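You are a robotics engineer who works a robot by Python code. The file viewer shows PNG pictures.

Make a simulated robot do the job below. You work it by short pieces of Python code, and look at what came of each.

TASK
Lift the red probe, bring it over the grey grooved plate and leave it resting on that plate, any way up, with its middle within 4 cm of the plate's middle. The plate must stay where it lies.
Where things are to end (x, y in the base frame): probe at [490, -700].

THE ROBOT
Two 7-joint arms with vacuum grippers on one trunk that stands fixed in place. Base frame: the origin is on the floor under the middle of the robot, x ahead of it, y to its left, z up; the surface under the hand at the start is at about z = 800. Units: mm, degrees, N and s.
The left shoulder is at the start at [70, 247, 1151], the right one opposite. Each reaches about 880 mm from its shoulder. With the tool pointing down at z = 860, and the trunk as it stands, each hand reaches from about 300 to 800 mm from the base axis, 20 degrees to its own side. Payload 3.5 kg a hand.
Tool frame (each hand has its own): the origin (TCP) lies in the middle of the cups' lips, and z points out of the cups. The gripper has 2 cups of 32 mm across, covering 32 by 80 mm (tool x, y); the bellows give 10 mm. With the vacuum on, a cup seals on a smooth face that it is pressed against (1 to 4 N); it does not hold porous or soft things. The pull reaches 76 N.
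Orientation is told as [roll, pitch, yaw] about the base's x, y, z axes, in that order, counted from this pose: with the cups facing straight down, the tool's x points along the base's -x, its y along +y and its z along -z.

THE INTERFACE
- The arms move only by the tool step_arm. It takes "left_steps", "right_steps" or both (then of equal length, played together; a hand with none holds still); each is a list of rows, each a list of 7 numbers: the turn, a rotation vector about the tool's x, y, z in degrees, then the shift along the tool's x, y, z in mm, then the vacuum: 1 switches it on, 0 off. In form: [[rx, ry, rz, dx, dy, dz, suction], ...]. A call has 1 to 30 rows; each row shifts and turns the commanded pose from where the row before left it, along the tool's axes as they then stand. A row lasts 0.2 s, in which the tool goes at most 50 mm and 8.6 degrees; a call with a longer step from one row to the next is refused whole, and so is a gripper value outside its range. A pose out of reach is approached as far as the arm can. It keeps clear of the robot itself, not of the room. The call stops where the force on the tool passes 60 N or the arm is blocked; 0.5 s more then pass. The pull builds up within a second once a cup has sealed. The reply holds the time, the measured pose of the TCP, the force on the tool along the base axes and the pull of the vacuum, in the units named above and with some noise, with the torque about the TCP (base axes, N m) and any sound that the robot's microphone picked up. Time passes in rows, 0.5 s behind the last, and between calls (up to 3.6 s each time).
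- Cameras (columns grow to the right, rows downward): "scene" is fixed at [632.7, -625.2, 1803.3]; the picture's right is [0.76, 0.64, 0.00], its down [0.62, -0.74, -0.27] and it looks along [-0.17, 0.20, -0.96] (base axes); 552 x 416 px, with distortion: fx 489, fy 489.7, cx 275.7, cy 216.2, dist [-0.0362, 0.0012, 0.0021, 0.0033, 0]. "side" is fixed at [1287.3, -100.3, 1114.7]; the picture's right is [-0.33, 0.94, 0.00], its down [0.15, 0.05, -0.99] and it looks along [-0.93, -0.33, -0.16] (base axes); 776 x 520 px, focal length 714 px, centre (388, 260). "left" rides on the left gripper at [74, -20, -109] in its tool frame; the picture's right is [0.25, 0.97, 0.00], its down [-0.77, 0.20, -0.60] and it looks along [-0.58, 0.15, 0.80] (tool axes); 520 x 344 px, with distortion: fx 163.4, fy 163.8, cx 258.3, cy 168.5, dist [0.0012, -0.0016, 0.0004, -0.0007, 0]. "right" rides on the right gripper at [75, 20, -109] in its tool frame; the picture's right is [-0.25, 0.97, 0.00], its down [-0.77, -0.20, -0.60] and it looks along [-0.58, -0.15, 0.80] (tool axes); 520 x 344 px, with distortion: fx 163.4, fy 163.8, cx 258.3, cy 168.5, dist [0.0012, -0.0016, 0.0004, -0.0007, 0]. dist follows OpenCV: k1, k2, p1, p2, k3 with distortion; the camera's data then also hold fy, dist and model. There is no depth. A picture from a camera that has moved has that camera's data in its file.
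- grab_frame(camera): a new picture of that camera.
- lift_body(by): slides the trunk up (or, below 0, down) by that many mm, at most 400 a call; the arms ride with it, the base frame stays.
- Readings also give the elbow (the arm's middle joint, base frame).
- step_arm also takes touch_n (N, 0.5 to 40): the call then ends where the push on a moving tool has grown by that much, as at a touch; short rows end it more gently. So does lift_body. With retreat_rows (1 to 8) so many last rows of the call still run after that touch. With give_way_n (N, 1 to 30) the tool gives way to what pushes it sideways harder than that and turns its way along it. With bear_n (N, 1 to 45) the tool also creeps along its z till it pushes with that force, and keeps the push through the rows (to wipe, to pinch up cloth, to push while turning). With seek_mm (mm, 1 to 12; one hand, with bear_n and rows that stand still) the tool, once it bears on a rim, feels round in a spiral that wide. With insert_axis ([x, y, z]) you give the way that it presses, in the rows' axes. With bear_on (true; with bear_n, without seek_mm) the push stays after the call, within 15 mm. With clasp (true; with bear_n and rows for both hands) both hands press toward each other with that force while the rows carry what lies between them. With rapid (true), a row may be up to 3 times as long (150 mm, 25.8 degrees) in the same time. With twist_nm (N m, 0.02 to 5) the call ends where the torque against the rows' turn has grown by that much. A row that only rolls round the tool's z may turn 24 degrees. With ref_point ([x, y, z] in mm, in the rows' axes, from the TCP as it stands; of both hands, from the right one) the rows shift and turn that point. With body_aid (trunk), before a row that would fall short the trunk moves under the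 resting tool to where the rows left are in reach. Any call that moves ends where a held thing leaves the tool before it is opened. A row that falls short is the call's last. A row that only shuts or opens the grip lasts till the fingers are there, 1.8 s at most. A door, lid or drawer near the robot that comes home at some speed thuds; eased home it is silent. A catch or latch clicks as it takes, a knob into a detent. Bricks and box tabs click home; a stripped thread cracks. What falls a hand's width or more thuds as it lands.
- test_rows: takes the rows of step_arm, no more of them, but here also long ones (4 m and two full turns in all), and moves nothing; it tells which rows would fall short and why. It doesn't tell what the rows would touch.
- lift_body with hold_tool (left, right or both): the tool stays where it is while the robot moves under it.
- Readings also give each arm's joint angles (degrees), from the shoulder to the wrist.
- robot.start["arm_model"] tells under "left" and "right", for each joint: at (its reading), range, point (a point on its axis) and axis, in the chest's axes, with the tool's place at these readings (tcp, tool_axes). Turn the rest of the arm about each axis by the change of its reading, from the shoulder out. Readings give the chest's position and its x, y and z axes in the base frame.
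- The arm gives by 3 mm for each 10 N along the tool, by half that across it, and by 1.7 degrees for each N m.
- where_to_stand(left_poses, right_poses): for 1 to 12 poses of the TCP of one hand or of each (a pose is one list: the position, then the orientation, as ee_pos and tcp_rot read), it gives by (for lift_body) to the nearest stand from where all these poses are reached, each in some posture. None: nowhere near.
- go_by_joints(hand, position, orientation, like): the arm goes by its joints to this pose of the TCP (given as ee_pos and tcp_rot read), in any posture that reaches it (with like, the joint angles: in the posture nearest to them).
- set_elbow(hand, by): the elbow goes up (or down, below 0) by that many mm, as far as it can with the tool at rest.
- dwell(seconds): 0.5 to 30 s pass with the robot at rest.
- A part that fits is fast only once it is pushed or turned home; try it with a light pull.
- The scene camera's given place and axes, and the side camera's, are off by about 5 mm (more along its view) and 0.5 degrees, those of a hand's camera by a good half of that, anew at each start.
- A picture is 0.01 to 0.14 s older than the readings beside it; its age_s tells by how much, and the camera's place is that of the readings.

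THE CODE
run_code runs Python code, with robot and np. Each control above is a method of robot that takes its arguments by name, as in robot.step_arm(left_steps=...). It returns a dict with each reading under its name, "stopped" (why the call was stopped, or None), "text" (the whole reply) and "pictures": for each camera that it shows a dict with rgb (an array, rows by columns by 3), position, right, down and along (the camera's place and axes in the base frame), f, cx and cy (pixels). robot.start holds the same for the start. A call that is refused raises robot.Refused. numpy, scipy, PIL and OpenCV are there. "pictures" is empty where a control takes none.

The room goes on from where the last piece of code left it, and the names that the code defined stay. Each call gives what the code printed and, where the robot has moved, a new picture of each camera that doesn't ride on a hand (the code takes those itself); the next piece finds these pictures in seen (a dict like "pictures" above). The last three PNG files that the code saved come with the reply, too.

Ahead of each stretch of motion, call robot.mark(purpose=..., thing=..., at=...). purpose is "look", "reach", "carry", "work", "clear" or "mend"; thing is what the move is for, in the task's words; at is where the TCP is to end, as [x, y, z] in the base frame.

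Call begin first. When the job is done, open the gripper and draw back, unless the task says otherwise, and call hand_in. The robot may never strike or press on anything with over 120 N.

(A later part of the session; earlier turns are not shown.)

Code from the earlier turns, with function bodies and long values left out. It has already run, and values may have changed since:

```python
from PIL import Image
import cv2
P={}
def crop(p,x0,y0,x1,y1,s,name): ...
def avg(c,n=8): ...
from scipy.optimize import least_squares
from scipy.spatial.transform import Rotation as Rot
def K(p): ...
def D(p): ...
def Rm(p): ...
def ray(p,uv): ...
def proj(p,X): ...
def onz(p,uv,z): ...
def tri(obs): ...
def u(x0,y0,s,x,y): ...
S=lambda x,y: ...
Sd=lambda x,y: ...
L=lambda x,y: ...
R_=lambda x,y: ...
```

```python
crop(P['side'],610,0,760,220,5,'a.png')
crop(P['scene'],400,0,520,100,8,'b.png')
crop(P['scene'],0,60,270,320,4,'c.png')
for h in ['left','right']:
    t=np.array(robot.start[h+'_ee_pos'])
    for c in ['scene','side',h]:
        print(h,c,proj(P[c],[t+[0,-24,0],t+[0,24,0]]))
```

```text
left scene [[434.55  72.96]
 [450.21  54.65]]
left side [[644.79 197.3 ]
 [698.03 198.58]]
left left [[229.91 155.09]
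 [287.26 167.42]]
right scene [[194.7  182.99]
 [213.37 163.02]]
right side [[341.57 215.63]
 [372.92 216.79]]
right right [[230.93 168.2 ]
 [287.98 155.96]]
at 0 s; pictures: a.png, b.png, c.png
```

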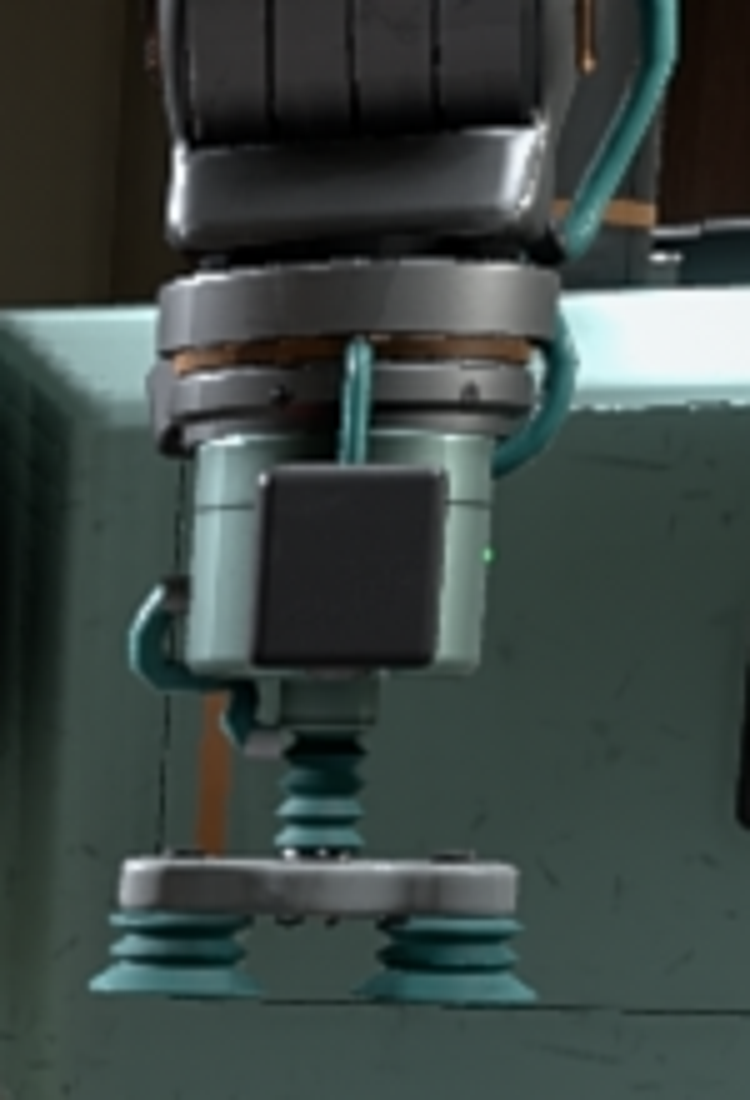

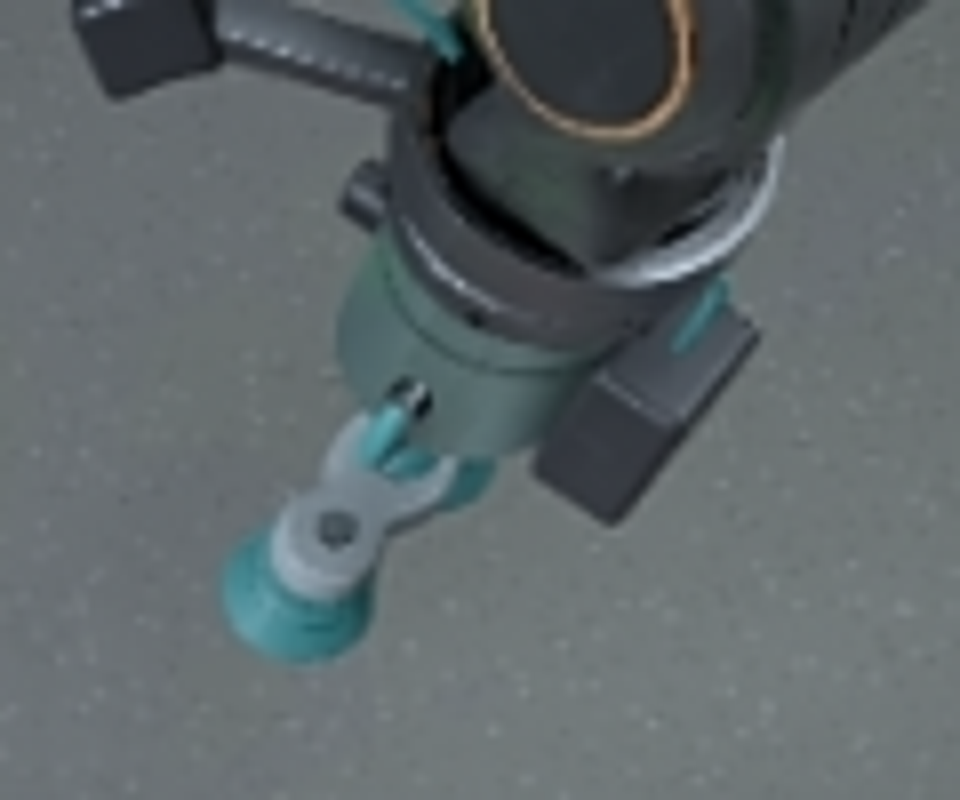

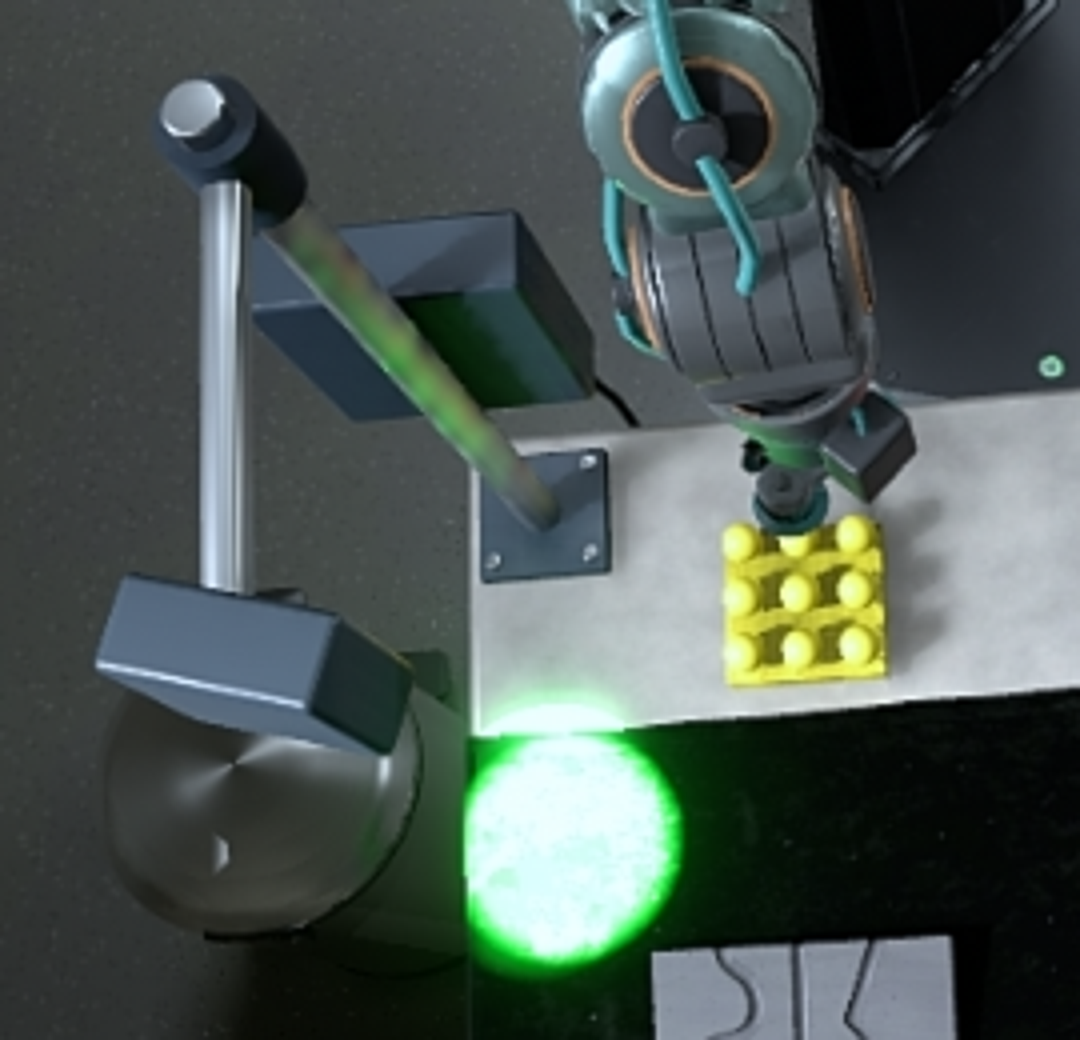

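```python
def mk(c,x0,y0,s): return lambda x,y:(c,u(x0,y0,s,x,y))
S1=mk('scene',300,195,8);D1=mk('side',300,350,7);L1=mk('left',50,40,10);R1=mk('right',285,155,12)
S2=mk('scene',150,280,9);D2=mk('side',100,325,7);R2=mk('right',140,30,6);R3=mk('right',320,150,7);L3=mk('left',120,75,7)
S3=mk('scene',370,140,7);D3=mk('side',320,420,4);D4=mk('side',300,100,5);D5=mk('side',610,0,5);S5=mk('scene',400,0,8);S6=mk('scene',0,60,4)
F={
'tip':[S1(770,450),D1(592,803),L1(900,888),R1(703,600)],
'pA':[S2(116,161),D2(825,84),R2(148,694)],
'pB':[S2(792,124),D2(972,287)],
'pC':[S2(820,830),D2(126,391),R2(397,1082)],
'pD':[S2(115,873),D2(82,161),R2(62,955)],
'zz':[S2(700,472),D2(552,349)],
'zz2':[S2(567,662),D2(320,316)],
'zz3':[S2(555,315),D2(722,270)],
'hexS':[S3(124,415),D3(668,130),R3(400,187),L3(401,201)],
'hexL':[S3(312,188),D3(1068,188),R3(703,133),L3(714,279)],
'hexC':[S3(75,332),D3(738,92),R3(456,116),L3(441,117)],
'mark':[S3(647,128),D3(1424,343),R3(897,250),L3(906,524)],
'b1':[S6(741,541),D4(290,1125),R2(525,184)],
'b3':[S6(856,533),D4(366,1174),R2(727,320)],
'b7':[S6(741,653),D4(107,1146),R2(433,401)],
'b9':[S6(858,644),D4(177,1198),R2(620,513)],
'b5':[S6(798,592),D4(234,1162),R2(577,362)],
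'b8':[S6(798,649),D4(140,1171),R2(531,458)],
'b6':[S6(857,588),D4(326,1150),R2(669,425)],
'g1':[S3(258,866),D3(178,235),L3(140,461)],
'g2':[S3(368,862),D3(235,296),L3(212,530)],
'g3':[S3(285,947),D3(95,266),L3(105,497)],
}
tl=np.array(robot.start['left_ee_pos']);tr=np.array(robot.start['right_ee_pos'])
FIX=[(tl+[0,-24,0],[D5(175,992),S5(298,593)]),(tl+[0,24,0],[D5(447,999)]),(tr+[0,-24,0],[D4(217,576)]),(tr+[0,24,0],[D4(376,584)])]
cams=['scene','side','left','right']
def adj(p,d):
    q=dict(p);M=Rm(p); U,_,Vt=np.linalg.svd(M); M=U@Vt
    q['position']=np.array(p['position'])+M.T@d[3:]
    M2=Rot.from_rotvec(np.radians(d[:3])).as_matrix()@M
    q['right'],q['down'],q['along']=M2; return q
names=list(F)
X0=np.array([tri([(P[c],uv) for c,uv in F[n]])[0] for n in names])
def res(x):
    Q={c:adj(P[c],x[6*i:6*i+6]) for i,c in enumerate(cams)}
    X=x[24:].reshape(-1,3);r=[]
    for n,Xi in zip(names,X):
        for c,uv in F[n]: r+=list((proj(Q[c],Xi)[0]-uv)/0.4)
    for Xi,ob in FIX:
        for c,uv in ob: r+=list((proj(Q[c],Xi)[0]-uv)/0.7)
    for i,c in enumerate(cams):
        k=1 if i<2 else .6
        r+=list(x[6*i:6*i+3]/(0.4*k))+list(x[6*i+3:6*i+6]/(np.array([4,4,7])*k))
    return np.array(r)
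sol=least_squares(res,np.r_[np.zeros(24),X0.ravel()],loss='soft_l1')
print(sol.cost,len(sol.fun)); dcam={c:sol.x[6*i:6*i+6] for i,c in enumerate(cams)};print(dcam)
Q={c:adj(P[c],dcam[c]) for c in cams}
XL={}
for n in names:
    X,e=tri([(Q[c],uv) for c,uv in F[n]]);XL[n]=X;print(n,X,[list(a) for a in np.array(e).tolist()])
T=lambda ob:tri([(Q[c],uv) for c,uv in ob])
print('butt',T([S1(133,508),D1(160,390),L1(100,165),R1(150,345)]))
print('tape',T([S1(400,250),D1(600,125),L1(368,425),R1(650,520)]))
print(np.mean([XL[k] for k in['pA','pB','pC','pD']],0))
```

```text
51.00720152262893 168
{'scene': array([ 0.  ,  0.14, -0.22, -2.24, -1.76,  1.49]), 'side': array([ 0.05,  0.21,  0.32,  1.9 ,  0.28, -2.53]), 'left': array([-0.07, -0.1 , -0.01,  5.66, -1.64, -5.95]), 'right': array([ 0.02,  0.23, -0.03,  2.42,  2.23, -4.23])}
tip [ 687.2  -314.35  810.84] [[-0.3, -0.1], [0.0, -0.3], [0.2, 0.4], [-0.1, -0.2]]
pA [ 385.32 -692.68  819.47] [[-0.1, -0.2], [0.3, 0.5], [-0.2, 0.4]]
pB [ 495.86 -589.55  819.48] [[0.0, -0.0], [-0.1, 0.0]]
pC [ 599.14 -699.17  819.83] [[0.0, 0.2], [-0.2, -0.5], [0.2, -0.3]]
pD [ 488.1  -803.42  819.06] [[-0.5, -0.3], [0.0, 0.6], [0.1, 0.4]]
zz [ 529.14 -659.97  809.49] [[-0.0, 0.1], [0.2, -0.0]]
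zz2 [ 533.77 -708.85  811.76] [[-0.0, 0.1], [0.2, -0.0]]
zz3 [ 481.96 -654.8   811.37] [[0.0, -0.1], [-0.2, 0.0]]
hexS [ 607.96 -231.8   802.11] [[0.2, 0.3], [0.1, -0.1], [0.2, 0.1], [-0.0, -0.3]]
hexL [ 608.01 -133.76  802.55] [[-0.0, -0.2], [-0.6, -0.0], [-0.2, 0.2], [0.3, -0.0]]
hexC [ 579.51 -219.1   802.06] [[0.0, -0.2], [0.1, 0.3], [-0.3, 0.5], [0.1, -0.4]]
mark [676.82 -55.11 811.53] [[-0.1, 0.1], [0.6, -0.0], [0.0, -0.1], [-0.2, 0.0]]
b1 [ 277.81 -506.88  829.91] [[0.0, 0.1], [0.1, -0.0], [-0.1, -0.0]]
b3 [ 320.71 -465.12  829.09] [[-0.2, 0.1], [0.1, 0.0], [0.2, 0.1]]
b7 [ 318.99 -551.06  829.24] [[0.2, 0.0], [0.0, -0.0], [-0.2, -0.1]]
b9 [ 362.39 -508.99  828.83] [[0.1, 0.2], [-0.3, -0.3], [0.3, -0.4]]
b5 [ 319.7  -508.21  828.69] [[0.2, 0.3], [0.2, -0.2], [-0.1, -0.2]]
b8 [ 340.46 -530.26  828.96] [[0.4, 0.0], [0.0, -0.1], [-0.4, -0.2]]
b6 [ 339.64 -482.41  838.2 ] [[0.2, -3.3], [-7.4, 0.9], [2.7, -1.1]]
g1 [ 720.21 -321.06  810.23] [[0.1, 0.2], [0.9, 0.3], [-0.4, -0.1]]
g2 [ 743.59 -299.38  810.79] [[-0.1, -0.1], [-0.0, 0.2], [-0.0, 0.1]]
g3 [ 739.43 -334.85  809.71] [[-0.1, -0.2], [-0.6, 0.1], [0.1, 0.1]]
butt (array([ 571.61, -432.04,  811.92]), [array([-0.1,  0.3]), array([0.2, 0.4]), array([-0.5, -0.4]), array([0.3, 0.1])])
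tape (array([ 584.67, -350.46,  869.78]), [array([-0.1, -0.1]), array([-0. ,  1.3]), array([-1. , -0.4]), array([0.5, 0.3])])
[ 492.1  -696.2   819.46]
at 0 s; pictures: none, as the robot has not moved
```

```python
L2=mk('left',70,45,14);S7=mk('scene',305,205,11)
outer=[L2(197,290),L2(232,175),L2(360,112),L2(820,385),L2(890,560),L2(820,705),L2(650,740),L2(350,590),L2(245,460),
 D1(648,97),D1(697,220),D1(752,345),D1(830,522),S7(303,135),S7(450,177),S7(555,197),S7(680,207),S7(400,124),S7(520,148),S7(620,175),
 R1(615,260),R1(640,390),R1(690,490),R1(775,440),R1(735,290),R1(655,185)]
inner=[D1(545,150),D1(597,268),D1(655,380),D1(725,560),S7(283,215),S7(430,268),S7(540,295),S7(620,300),L1(283,280),L1(310,385),L1(395,492),R1(520,260),R1(535,390),R1(590,505)]
def nvec(az,el): 
    az,el=np.radians([az,el]);return np.array([np.cos(az)*np.cos(el),np.sin(az)*np.cos(el),np.sin(el)])
def basis(n):
    a=np.cross([0,0,1],n);a/=np.linalg.norm(a);return a,np.cross(n,a)
th=np.linspace(0,2*np.pi,1441)
def circ(c,n,r):
    a,b=basis(n);return c+r*(np.outer(np.cos(th),a)+np.outer(np.sin(th),b))
def dseg(pts,uv):
    A=pts[:-1];B=pts[1:];d=B-A;t=np.clip(((uv-A)*d).sum(1)/((d*d).sum(1)+1e-12),0,1);return np.min(np.linalg.norm(A+t[:,None]*d-uv,axis=1))
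def res(x):
    c=x[:3];n=nvec(*x[3:5]);r=[]
    for pts,cc in((outer,c),(inner,c-n*x[6])):
        C=circ(cc,n,x[5]);pp={k:proj(Q[k],C) for k in cams}
        for k,uv in pts:r.append(dseg(pp[k],uv))
    return np.array(r)
sol=least_squares(res,[572,-333,840,120,22,34,17],loss='soft_l1',f_scale=.4,diff_step=1e-5)
print(sol.x,sol.fun)
dc=sol.x[:3];dn=nvec(*sol.x[3:5]);dr,dt=sol.x[5:]
def onplane(p,uv,c,n):
    o,d=ray(p,uv);return o+d*((c-o)@n)/(d@n)
a_,b_=basis(dn)
for k,uv in [L2(308,345),L2(568,240),L2(797,530),L2(567,640),L2(500,295),L2(410,390),L2(715,500),L2(660,585),L2(660,375),L2(480,530)]:
    X=onplane(Q[k],uv,dc,dn)-dc;print(X@a_,X@b_,np.linalg.norm(X))
print('low',circ(dc-dn*dt,dn,dr)[:,2].min())
def over(p,x0,y0,x1,y1,s,curves,name):
    im=np.array(Image.fromarray(np.asarray(p['rgb']).astype(np.uint8)).crop((x0,y0,x1,y1)).resize((int((x1-x0)*s),int((y1-y0)*s)),Image.BICUBIC))
    for C in curves:
        pp=(proj(p,C)+.5-[x0,y0])*s
        if len(pp)==1: cv2.circle(im,tuple(pp[0].astype(int).tolist()),4,(0,255,255),1)
        else: cv2.polylines(im,[pp.astype(np.int32)],False,(0,255,255),1)
    Image.fromarray(im).save(name)
cur=[circ(dc,dn,dr),circ(dc-dn*dt,dn,dr),circ(dc,dn,16)]
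over(Q['left'],50,40,150,135,10,cur,'a.png');over(Q['side'],300,350,450,480,7,cur,'b.png');over(Q['scene'],305,205,405,275,11,cur,'c.png')
```

```text
[ 575.64 -330.7   839.27  118.49   22.42   35.65   17.18] [1.15 0.62 0.09 0.43 0.44 0.12 0.18 0.64 0.82 1.56 0.39 0.43 0.24 0.72 0.18 0.11 0.05 0.33 0.1  0.1  0.05 0.14 0.38 0.42 0.41 0.12 0.29 0.04 1.27
 0.31 0.54 0.   0.45 0.03 0.13 0.26 0.27 0.63 0.52 0.17]
14.990510650495175 19.85147654257737 24.875621207984107
20.01443641866978 -15.281600078284528 25.181440906143575
-15.313609440074496 -19.806282545103315 25.03588349428881
-19.425073922825423 15.50882780520047 24.85673423437985
15.97467020985698 -3.5180453818356234 16.357467151804002
8.78053579782432 12.99417618932879 15.682679099445785
-9.672382428556876 -12.193441416819233 15.563900392564147
-16.76110172567868 0.996856123539199 16.79071925766095
4.593230341778209 -15.568082299135217 16.231541869005518
-6.19304475140315 16.221407106779004 17.363405536263397
low 799.7684703418686
at 0 s; pictures: a.png, b.png, c.png
```

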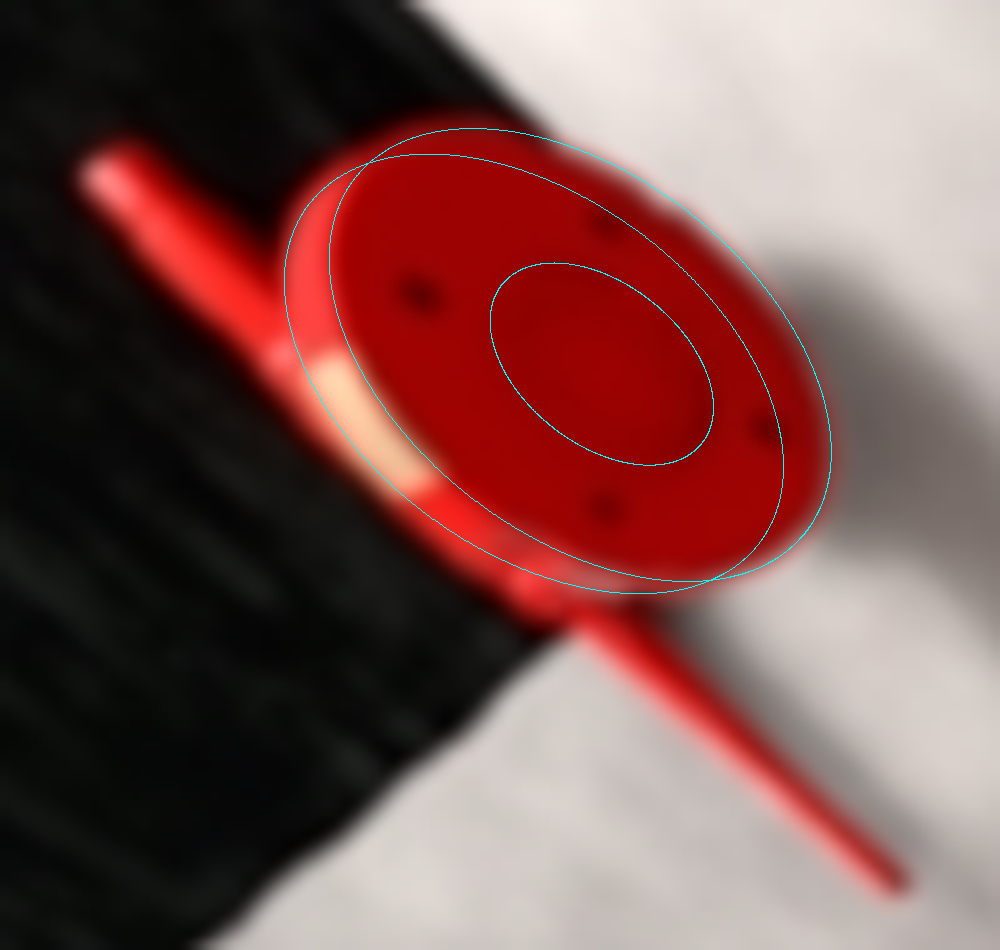

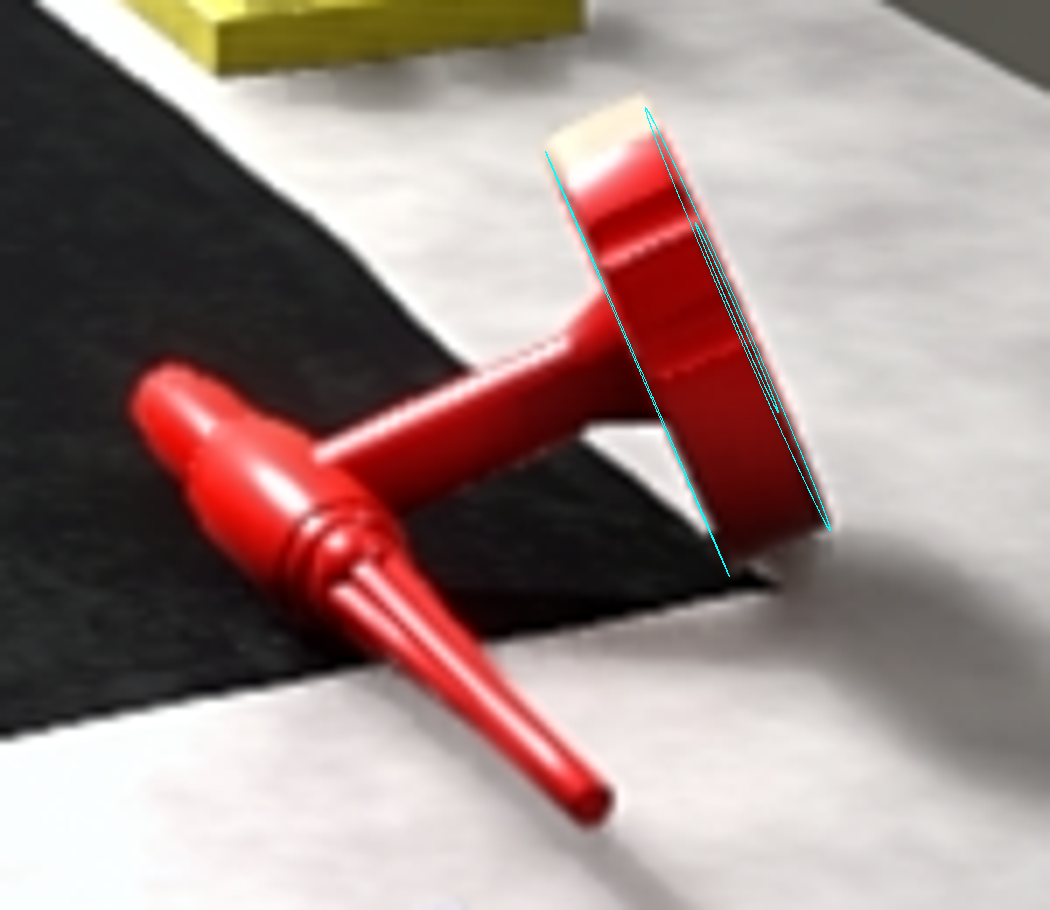

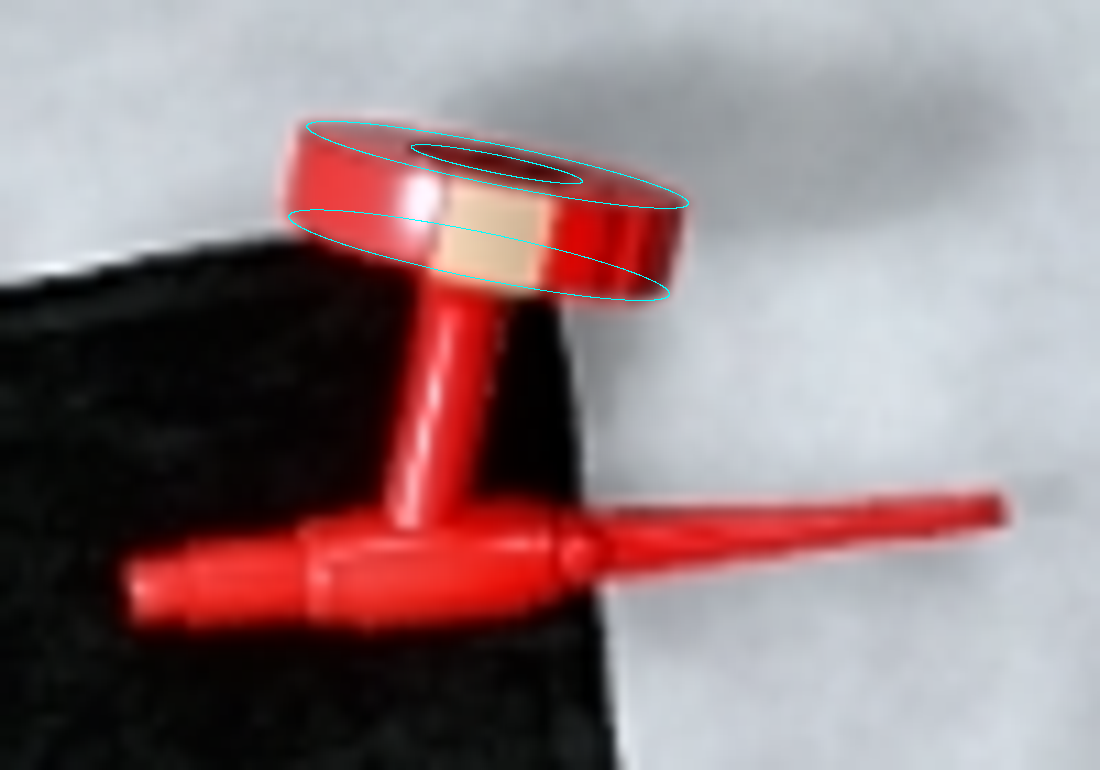

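```python
from scipy.spatial.transform import Slerp
R0=np.diag([-1.,1,-1])
def rpy2R(r): return Rot.from_euler('xyz',r,degrees=True).as_matrix()@R0
def R2rpy(R): return Rot.from_matrix(R@R0.T).as_euler('xyz',degrees=True)
def pose(r,h='right'): return np.array(r[h+'_ee_pos'],float),rpy2R(r[h+'_tcp_rot'])
def rows_of(p,R,poses,vac):
    out=[]
    for i,(q,S_) in enumerate(poses):
        out.append(list(np.degrees(Rot.from_matrix(R.T@S_).as_rotvec()))+list(R.T@(q-p))+[vac[i] if hasattr(vac,'__len__') else vac]);p,R=q,S_
    return [[float(v) for v in r] for r in out]
def bez(Pts,t):
    Pts=[np.array(p,float) for p in Pts]
    while len(Pts)>1: Pts=[(1-t)*a+t*b for a,b in zip(Pts,Pts[1:])]
    return Pts[0]
ss=lambda t:t*t*(3-2*t)
a_,b_=basis(dn)
zg=-dn;yg=-b_;Rg=np.column_stack([np.cross(yg,zg),yg,zg])
pg=dc+24*b_
print(Rg,R2rpy(Rg),pg)
p0,Rs=pose(robot.start)
pre=pg+42*dn+4*b_
sl=Slerp([0,1],Rot.from_matrix([Rs,Rg]))
N=16
poses=[(bez([p0,p0+[70,80,-5],pre+45*dn+[-10,0,15],pre],ss(i/N)),sl(ss(min(1,i/(N-1)))).as_matrix()) for i in range(1,N+1)]
rows=rows_of(p0,Rs,poses,0)
print(np.array(rows)); print([round(np.linalg.norm(r[:3]),1) for r in rows])
print(robot.test_rows(right_steps=rows)['text'])
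sh=np.array([-110,-341,11.])
more=[(pg,Rg),(pg+[0,0,70],Rg),(pg+sh+[0,0,60],Rg),(pg+sh,Rg),(pg+sh+dn*40+[0,0,20],Rg),(pg+sh+dn*60+[0,0,120],Rg)]
t=robot.test_rows(right_steps=rows_of(p0,Rs,poses+more,0));print(t)
print('lamp head',T([S6(250,660),('side',np.array([242,97.]))]),'box',T([S6(420,310),('side',np.array([372,215.]))]),'post',onz(Q['scene'],S6(543,515)[1],808))
```

```text
[[-0.88 -0.18  0.44]
 [-0.48  0.34 -0.81]
 [ 0.   -0.92 -0.38]] [-67.58   0.    28.49] [ 580.   -338.75  861.46]
[[  0.84  -0.21  -0.32  -2.38   2.71   0.21   0.  ]
 [  2.37  -0.6   -0.9   -6.93   7.82   0.83   0.  ]
 [  3.67  -0.93  -1.39 -11.43  12.52   1.84   0.  ]
 [  4.73  -1.2   -1.79 -15.9   16.74   3.11   0.  ]
 [  5.55  -1.41  -2.1  -20.1   20.24   4.37   0.  ]
 [  6.14  -1.55  -2.33 -23.64  22.64   5.36   0.  ]
 [  6.49  -1.64  -2.46 -26.02  23.56   5.98   0.  ]
 [  6.61  -1.67  -2.51 -26.82  22.81   6.3    0.  ]
 [  6.49  -1.64  -2.46 -25.77  20.48   6.55   0.  ]
 [  6.14  -1.55  -2.33 -22.88  16.98   6.9    0.  ]
 [  5.55  -1.41  -2.1  -18.52  12.95   7.38   0.  ]
 [  4.73  -1.2   -1.79 -13.39   9.03   7.78   0.  ]
 [  3.67  -0.93  -1.39  -8.35   5.72   7.75   0.  ]
 [  2.37  -0.6   -0.9   -4.26   3.24   6.87   0.  ]
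 [  0.84  -0.21  -0.32  -1.63   1.56   4.9    0.  ]
 [  0.     0.     0.    -0.35   0.44   1.83   0.  ]]
[np.float64(0.9), np.float64(2.6), np.float64(4.0), np.float64(5.2), np.float64(6.1), np.float64(6.7), np.float64(7.1), np.float64(7.3), np.float64(7.1), np.float64(6.7), np.float64(6.1), np.float64(5.2), np.float64(4.0), np.float64(2.6), np.float64(0.9), np.float64(0.0)]
right hand would fall short: row 12 (row 12: the arm would meet the robot's body; short by 3.0 mm and 1.0 degrees; another posture of the arm reaches the last pose; with body_aid the robot looks for a place from which the rows are in reach)
{'stopped': None, 'text': "right hand would fall short: row 12 (row 12: the arm would meet the robot's body; short by 3.0 mm and 1.0 degrees; another posture of the arm reaches the last pose; with body_aid the robot looks for a place from which the rows are in reach)", 'right hand would fall short': "row 12 (row 12: the arm would meet the robot's body; short by 3.0 mm and 1.0 degrees; another posture of the arm reaches the last pose; with body_aid the robot looks for a place from which the rows are in reach)", 'pictures': {}}
lamp head (array([ 306.27, -685.43, 1179.99]), [array([-0.1,  0.4]), array([ 0.3, -0.1])]) box (array([ 143.81, -536.77,  987.63]), [array([ 0.4, -1.4]), array([-1.5,  0.5])]) post [ 176.94 -562.1   808.  ]
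at 0 s; pictures: scene, side
```

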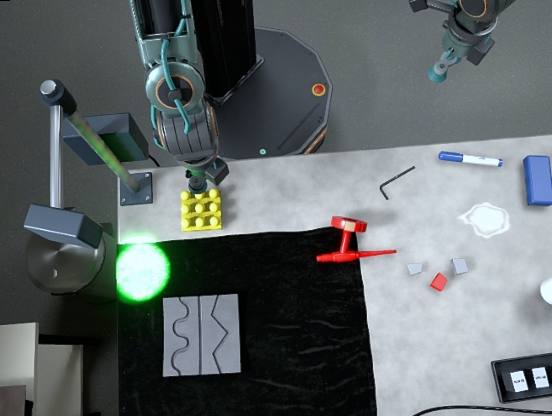

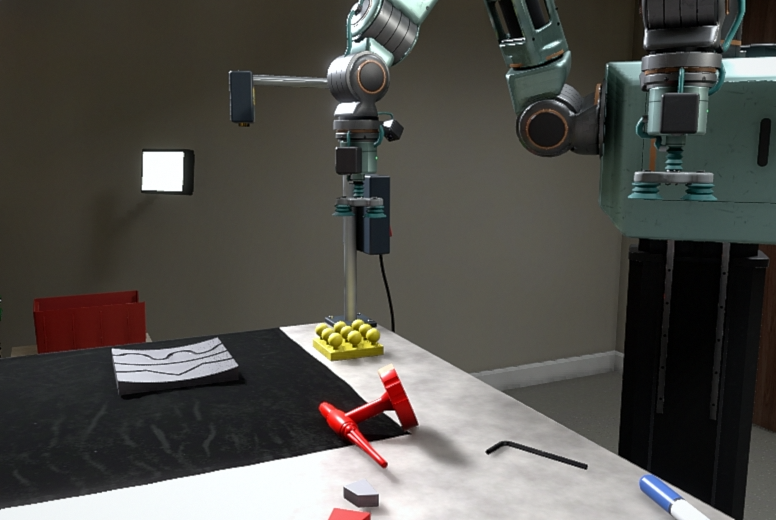

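```python
AM=robot.start['arm_model']
def fk(h,q,chest=np.array([0,-1.2,1151.])):
    m=AM[h];R=np.eye(3);t=np.zeros(3);pts=[];ax=[]
    for i in range(7):
        p=np.array(m['point'][i]);a=np.array(m['axis'][i]);a=a/np.linalg.norm(a)
        pts.append(R@p+t+chest);ax.append(R@a)
        Ri=Rot.from_rotvec(a*np.radians(q[i]-m['at'][i])).as_matrix()
        t=R@(p-Ri@p)+t;R=R@Ri
    return R@np.array(m['tcp'])+t+chest,R@np.array(m['tool_axes']).T,np.array(pts),np.array(ax)
def ik(h,p,R,q0,fix=None,chest=np.array([0,-1.2,1151.])):
    rg=np.array(AM[h]['range'])
    def f(q):
        a,B,_,_=fk(h,q,chest);r=list(a-p)+list(np.degrees(Rot.from_matrix(B@R.T).as_rotvec())*5)+list(.01*(q-q0))
        if fix: r.append(q[fix[0]]-fix[1])
        return r
    s=least_squares(f,np.clip(q0,rg[:,0]+.1,rg[:,1]-.1),bounds=(rg[:,0],rg[:,1]));return s.x,np.linalg.norm(s.fun[:6])
q0=np.array(robot.start['right_joint angles'])
for nm,p in(('pre',pre),('goal',pg+sh)):
  for v in(-15,0,15,30,45):
    q,e=ik('right',p,Rg,q0,(1,v));pts=fk('right',q)[2];print(nm,q,round(e,1),'elbow',pts[3],'j5',pts[4],'j6',pts[5])
pl,Rl=pose(robot.start,'left')
for d in ([0,60,0],[0,100,0],[0,150,0],[0,200,0],[0,260,0]):
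    lp=[(pl+np.array(d)*ss(min(1,i/12)),Rl) for i in range(1,N+1+len(more))]
    print(d,robot.test_rows(right_steps=rows_of(p0,Rs,poses+more,0),left_steps=rows_of(pl,Rl,lp,0))['text'])
```

```text
pre [108.33 -15.02  15.34 100.15  76.16   6.98 -11.33] 0.0 elbow [ 404.79 -147.17 1230.52] j5 [452.85 -85.23 984.74] j6 [ 478.37 -151.61  953.59]
pre [106.42  -8.62  22.6   98.88  84.    11.94 -13.89] 2.3 elbow [ 415.05 -182.33 1222.93] j5 [459.74 -85.82 987.89] j6 [ 478.85 -153.43  954.86]
pre [106.63  -7.57  23.23  99.1   84.    12.69 -14.5 ] 6.2 elbow [ 415.8  -188.49 1224.64] j5 [461.44 -89.09 991.  ] j6 [ 479.61 -156.45  956.93]
pre [106.83  -6.49  23.89  99.33  84.    13.45 -15.13] 10.1 elbow [ 416.47 -194.84 1226.3 ] j5 [463.14 -92.48 994.14] j6 [ 480.35 -159.55  959.02]
pre [107.03  -5.38  24.55  99.56  84.    14.24 -15.79] 14.1 elbow [ 417.06 -201.38 1227.9 ] j5 [464.82 -96.01 997.31] j6 [ 481.06 -162.74  961.11]
goal [ 58.84 -14.   -89.29 105.33  -6.21  36.41  23.24] 0.2 elbow [ 372.66 -191.41  967.46] j5 [ 392.55 -448.15  951.89] j6 [ 386.17 -525.2   944.84]
goal [ 93.72   0.01 -46.67 104.95  19.44  38.77  -9.99] 0.0 elbow [ 427.72 -270.33 1152.99] j5 [ 403.08 -456.22  975.8 ] j6 [ 386.16 -525.39  944.87]
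goal [106.58  15.   -28.86 104.28  31.43  43.42 -27.84] 0.0 elbow [ 404.63 -354.62 1222.41] j5 [ 407.28 -465.45  989.46] j6 [ 386.16 -525.39  944.87]
goal [114.68  29.99 -15.43 103.62  39.88  49.01 -43.87] 0.0 elbow [ 359.74 -433.44 1251.41] j5 [ 408.19 -477.51 1001.88] j6 [ 386.15 -525.4   944.88]
goal [119.99  44.99  -3.44 103.1   45.35  55.25 -60.19] 0.0 elbow [ 303.03 -501.6  1249.96] j5 [ 404.54 -492.9  1012.95] j6 [ 386.15 -525.4   944.88]
[0, 60, 0] every row is in reach
[0, 100, 0] every row is in reach
[0, 150, 0] every row is in reach
[0, 200, 0] every row is in reach
[0, 260, 0] every row is in reach
at 0 s; pictures: scene, side
```

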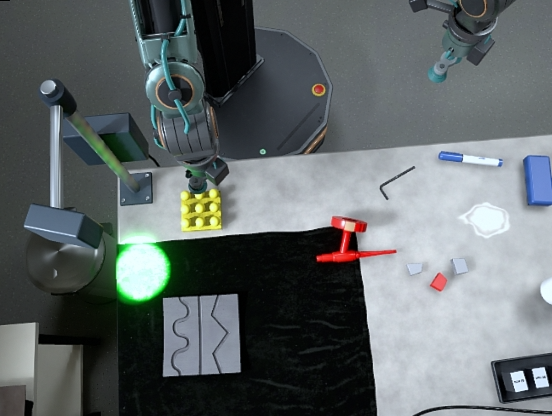

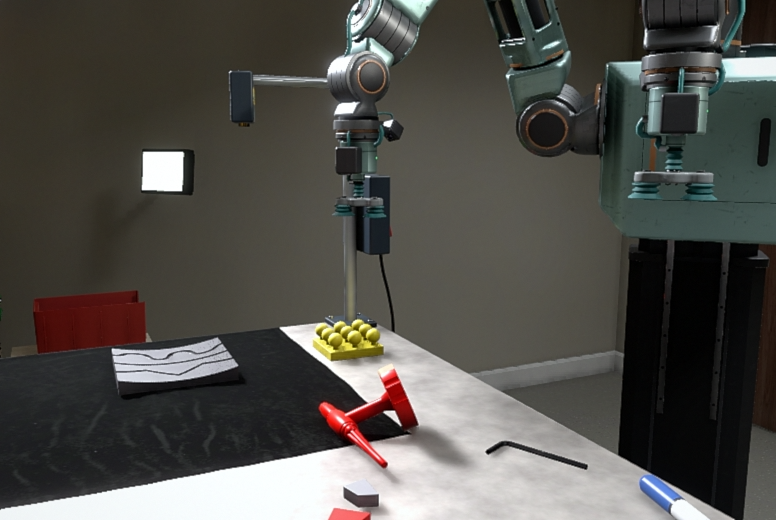

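```python
lp=[(pl+np.array([0,120,0])*ss(min(1,i/10)),Rl) for i in range(1,N+1)]
robot.mark(purpose='reach',thing='red probe',at=[float(v) for v in pg])
r=robot.step_arm(right_steps=rows_of(p0,Rs,poses,0),left_steps=rows_of(pl,Rl,lp,0))
print(r['text']);print(pre,R2rpy(Rg))
def look(n=6): return {c:adj(avg(c,n),dcam[c]) for c in cams}
V=look()
def cups(p,R): return [circ(p+R[:,1]*s,R[:,2],16) for s in(24,-24)]
p,R=pose(r)
over(V['right'],180,70,380,220,6,cur+cups(p,R),'a.png');over(V['side'],300,300,560,480,4.5,cur+cups(p,R),'b.png');over(V['scene'],290,130,430,280,7,cur+cups(p,R),'c.png')
```

```text
time_s: 4.0
left_ee_pos: [545.3, 48.4, 1060.9]
left_tcp_rot: [0.0, 0.0, -0.1]
left_contact_force: [-0.3, -0.6, -0.3]
left_torque: [0.02, 0.02, -0.01]
left_pull: 0.0
left_joint angles: [140.0, -1.9, 39.3, 90.0, 37.1, -50.1, 3.0]
left_elbow: [316.4, 214.5, 1408.3]
right_ee_pos: [563.7, -306.0, 880.5]
right_tcp_rot: [-67.7, 0.1, 28.6]
right_contact_force: [-0.7, 0.3, -0.3]
right_torque: [0.0, -0.01, -0.04]
right_pull: 0.0
right_joint angles: [109.2, -18.5, 11.2, 100.9, 71.5, 4.7, -10.0]
right_elbow: [397.3, -126.4, 1232.3]
left joints allow a turn about the tool's z of: [150.0, -190.0]
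right joints allow a turn about the tool's z of: [180.0, -40.0]
trunk travel left (down, up): [-647.0, 193.0]
chest position: [-0.1, -1.0, 1150.6]
chest axes: [[1.0, 0.0, -0.0001], [0.0, 1.0, 0.0], [0.0001, 0.0, 1.0]]
[ 562.21 -305.97  881.18] [-67.58   0.    28.49]
at 4 s; pictures: scene, side, a.png, b.png, c.png
```

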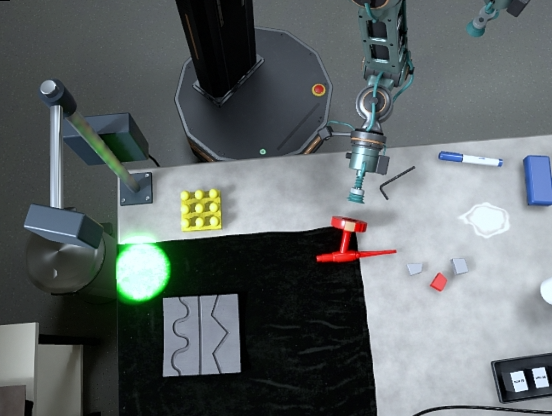

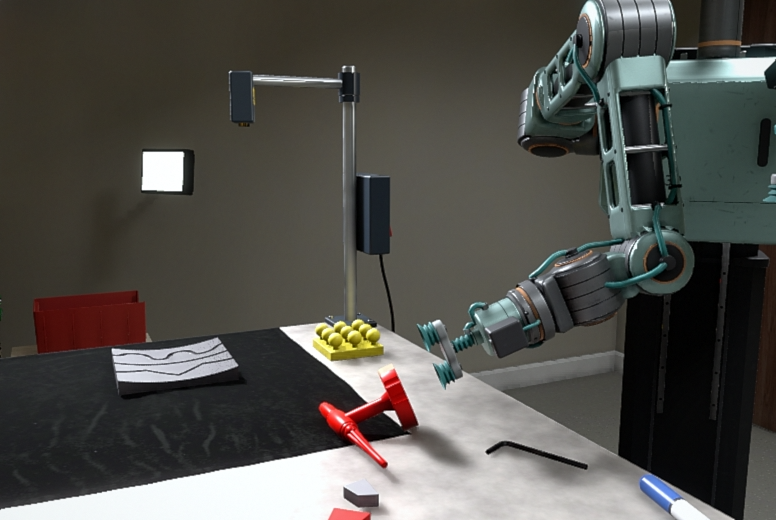

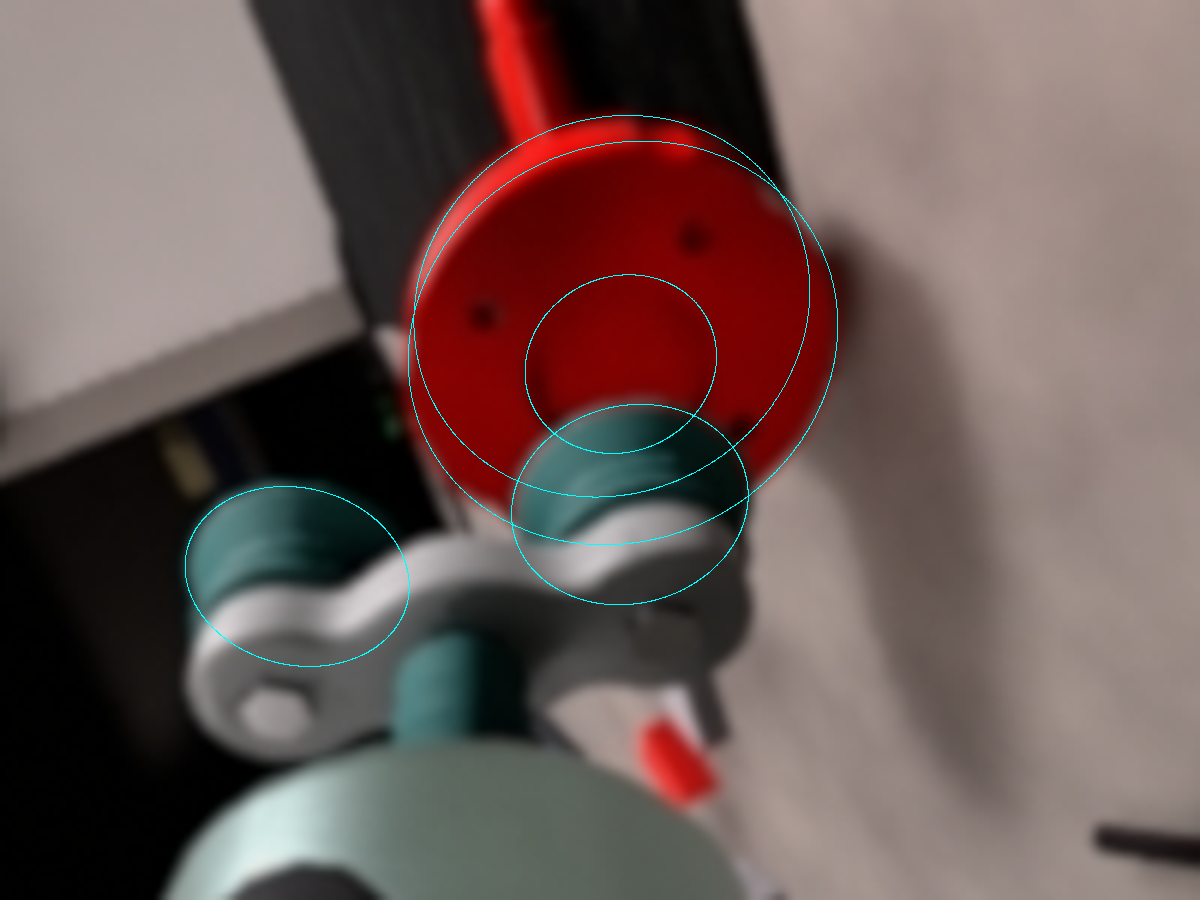

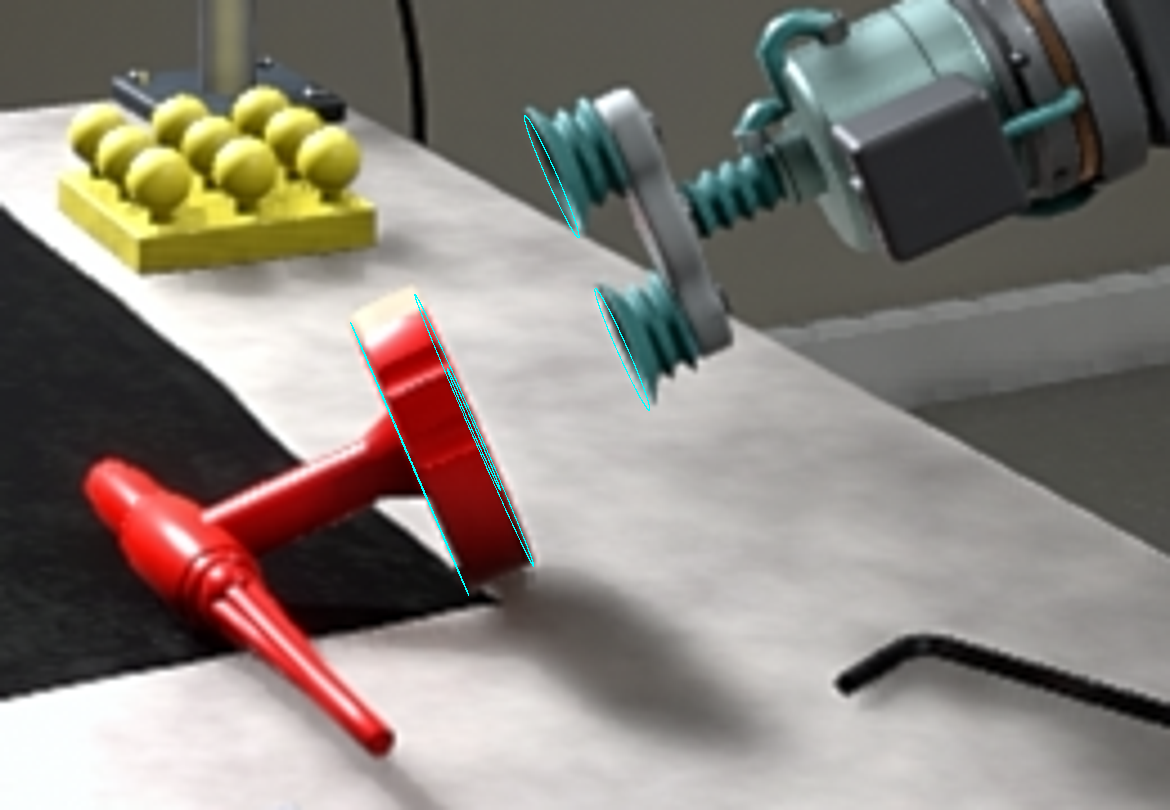

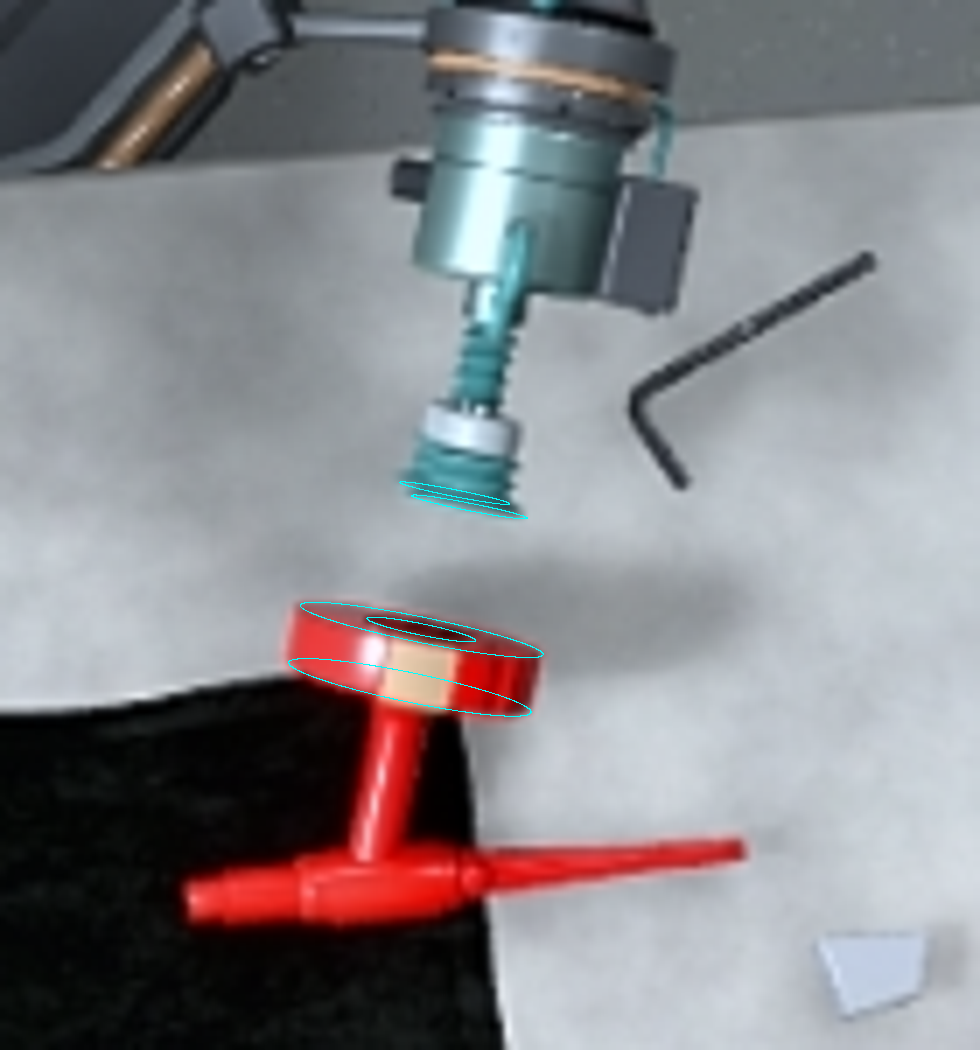

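```python
V['right']=adj(avg('right',30),dcam['right'])
a=V['right']['rgb'][:,:,0]
g=np.clip((a-70)*255/80,0,255)
pp=dict(V['right']);pp['rgb']=np.dstack([g,g,g])
over(pp,240,80,330,170,11,[],'a.png')
V['left']=adj(avg('left',20),dcam['left'])
c=proj(V['left'],dc)[0].astype(int);print(c)
over(V['left'],max(0,c[0]-60),max(0,c[1]-50),c[0]+60,c[1]+50,8,[],'b.png')
```

```text
[30 54]
at 4 s; pictures: a.png, b.png
```

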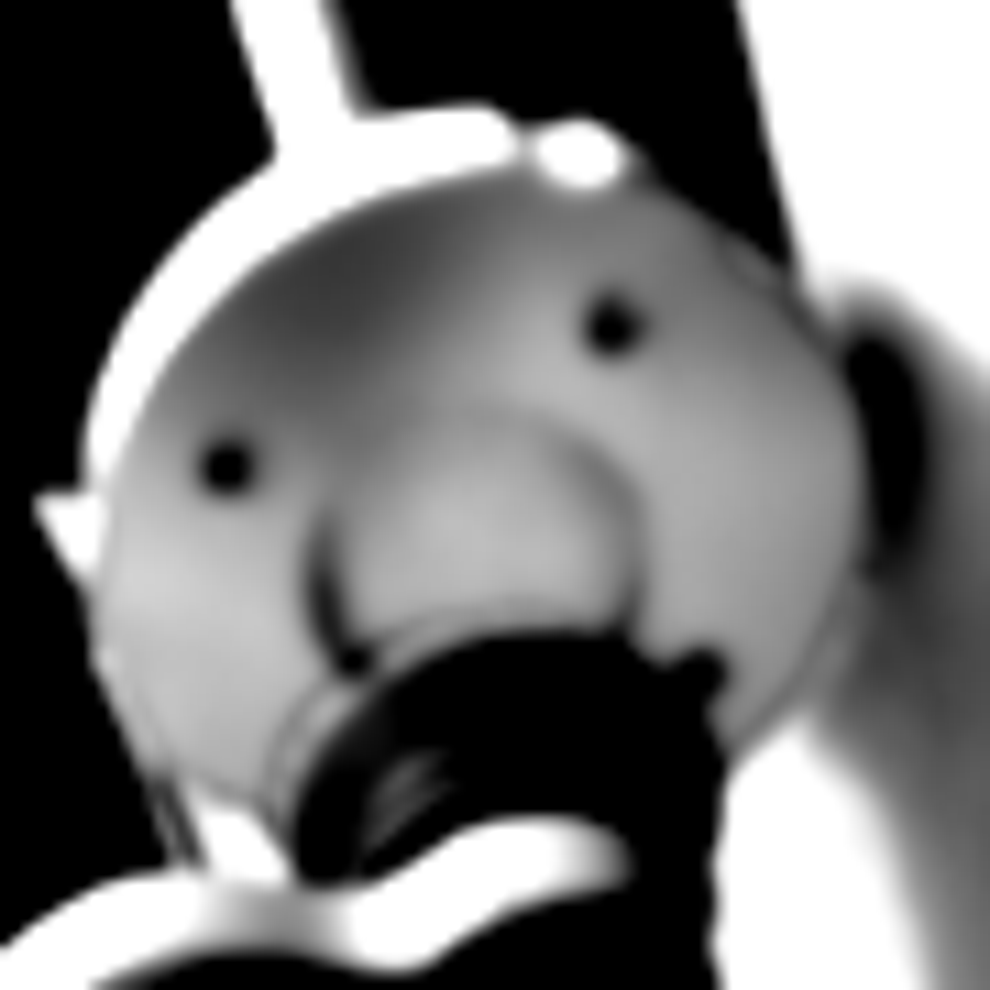

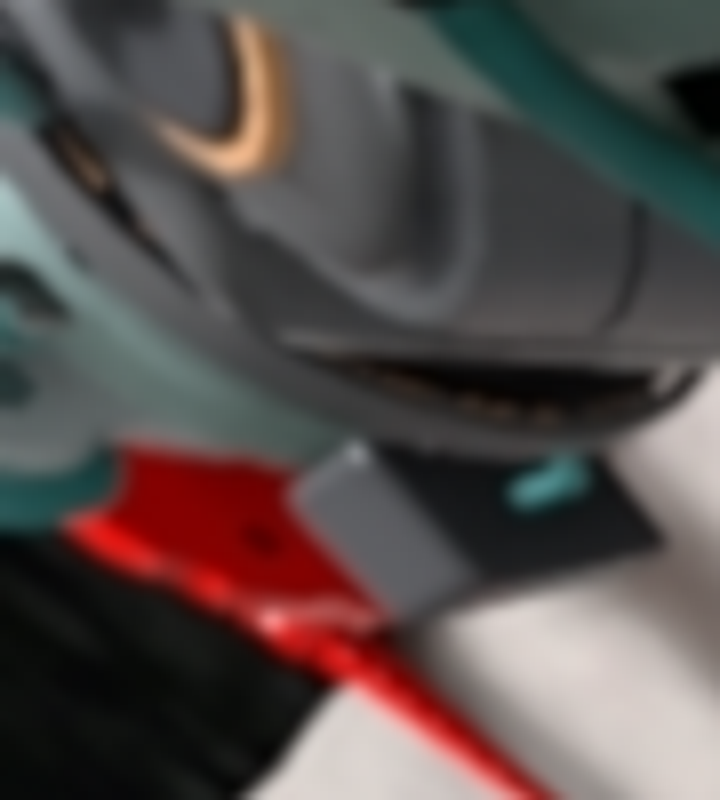

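```python
R5=mk('right',240,80,11)
for k,uv in [R5(228,467),R5(612,326),R5(700,675),R5(305,580),R5(322,500),R5(480,403),R5(590,445),R5(640,520),R5(645,590),R5(330,660)]:
    X=onplane(V[k],uv,dc,dn)-dc;print(np.round([X@a_,X@b_,np.linalg.norm(X)],2))
print(a_,Rg[:,0])
print(Rg.T@(p-pg))
```

```text
[14.86 19.83 24.78]
[ 18.72 -14.57  23.72]
[-16.13 -18.78  24.76]
[ 2.68 15.58 15.81]
[ 9.81 12.41 15.82]
[14.99 -2.72 15.24]
[  8.91 -11.47  14.52]
[  0.87 -14.96  14.98]
[ -6.07 -14.65  15.86]
[-5.87 15.07 16.17]
[-0.88 -0.48  0.  ] [-0.88 -0.48  0.  ]
[ -1.29  -3.66 -41.06]
at 4 s; pictures: none, as the robot has not moved
```

```python
p,R=pose(r)
def gp(g,h): return (pg+dn*g+b_*h-0.7*a_,Rg)
path=[(36,3.5),(31,3.3),(26,3.1),(21,2.9),(16,2.7),(11,2.4),(7,2.0),(4,1.4),(2,.9),(0,.4),(-1.5,0),(-3,-.4),(-4.5,-.8),(-6,-1.2)]
robot.mark(purpose='reach',thing='red probe',at=[float(v) for v in pg])
r=robot.step_arm(right_steps=rows_of(p,R,[gp(*x) for x in path],[0]*5+[1]*9),touch_n=4.5)
print(r['text']);p,R=pose(r);print(Rg.T@(p-pg))
V=look()
over(V['right'],180,70,380,220,6,cur+cups(p,R),'a.png');over(V['side'],300,300,560,480,4.5,cur+cups(p,R),'b.png');over(V['scene'],290,130,430,280,7,cur+cups(p,R),'c.png')
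```

```text
time_s: 7.1
left_ee_pos: [545.4, 48.9, 1060.8]
left_tcp_rot: [0.0, 0.0, -0.1]
left_contact_force: [0.0, -0.5, 0.2]
left_torque: [-0.03, -0.01, 0.01]
left_pull: 0.0
left_joint angles: [140.0, -1.9, 39.3, 90.0, 37.1, -50.1, 3.0]
left_elbow: [316.4, 214.5, 1408.3]
right_ee_pos: [580.2, -340.6, 863.6]
right_tcp_rot: [-66.9, -0.1, 28.2]
right_contact_force: [-0.4, -0.3, 3.1]
right_torque: [0.37, 0.17, -0.01]
right_pull: 37.7
right_joint angles: [106.3, -14.9, 7.2, 96.6, 67.8, 7.7, -13.2]
right_elbow: [408.8, -151.0, 1216.1]
right joints allow a turn about the tool's z of: [190.0, -160.0]
trunk travel left (down, up): [-647.0, 193.0]
chest position: [-0.6, 0.8, 1151.6]
chest axes: [[1.0, 0.0, 0.0003], [0.0, 1.0, -0.0005], [-0.0003, 0.0005, 1.0]]
stopped in row 13 (right hand): the force on the tool changed by as much as was asked; the commanded pose now lies on the row's line, as far along as the tool got
[ 0.71 -2.64  0.77]
at 7 s; pictures: scene, side, a.png, b.png, c.png
```

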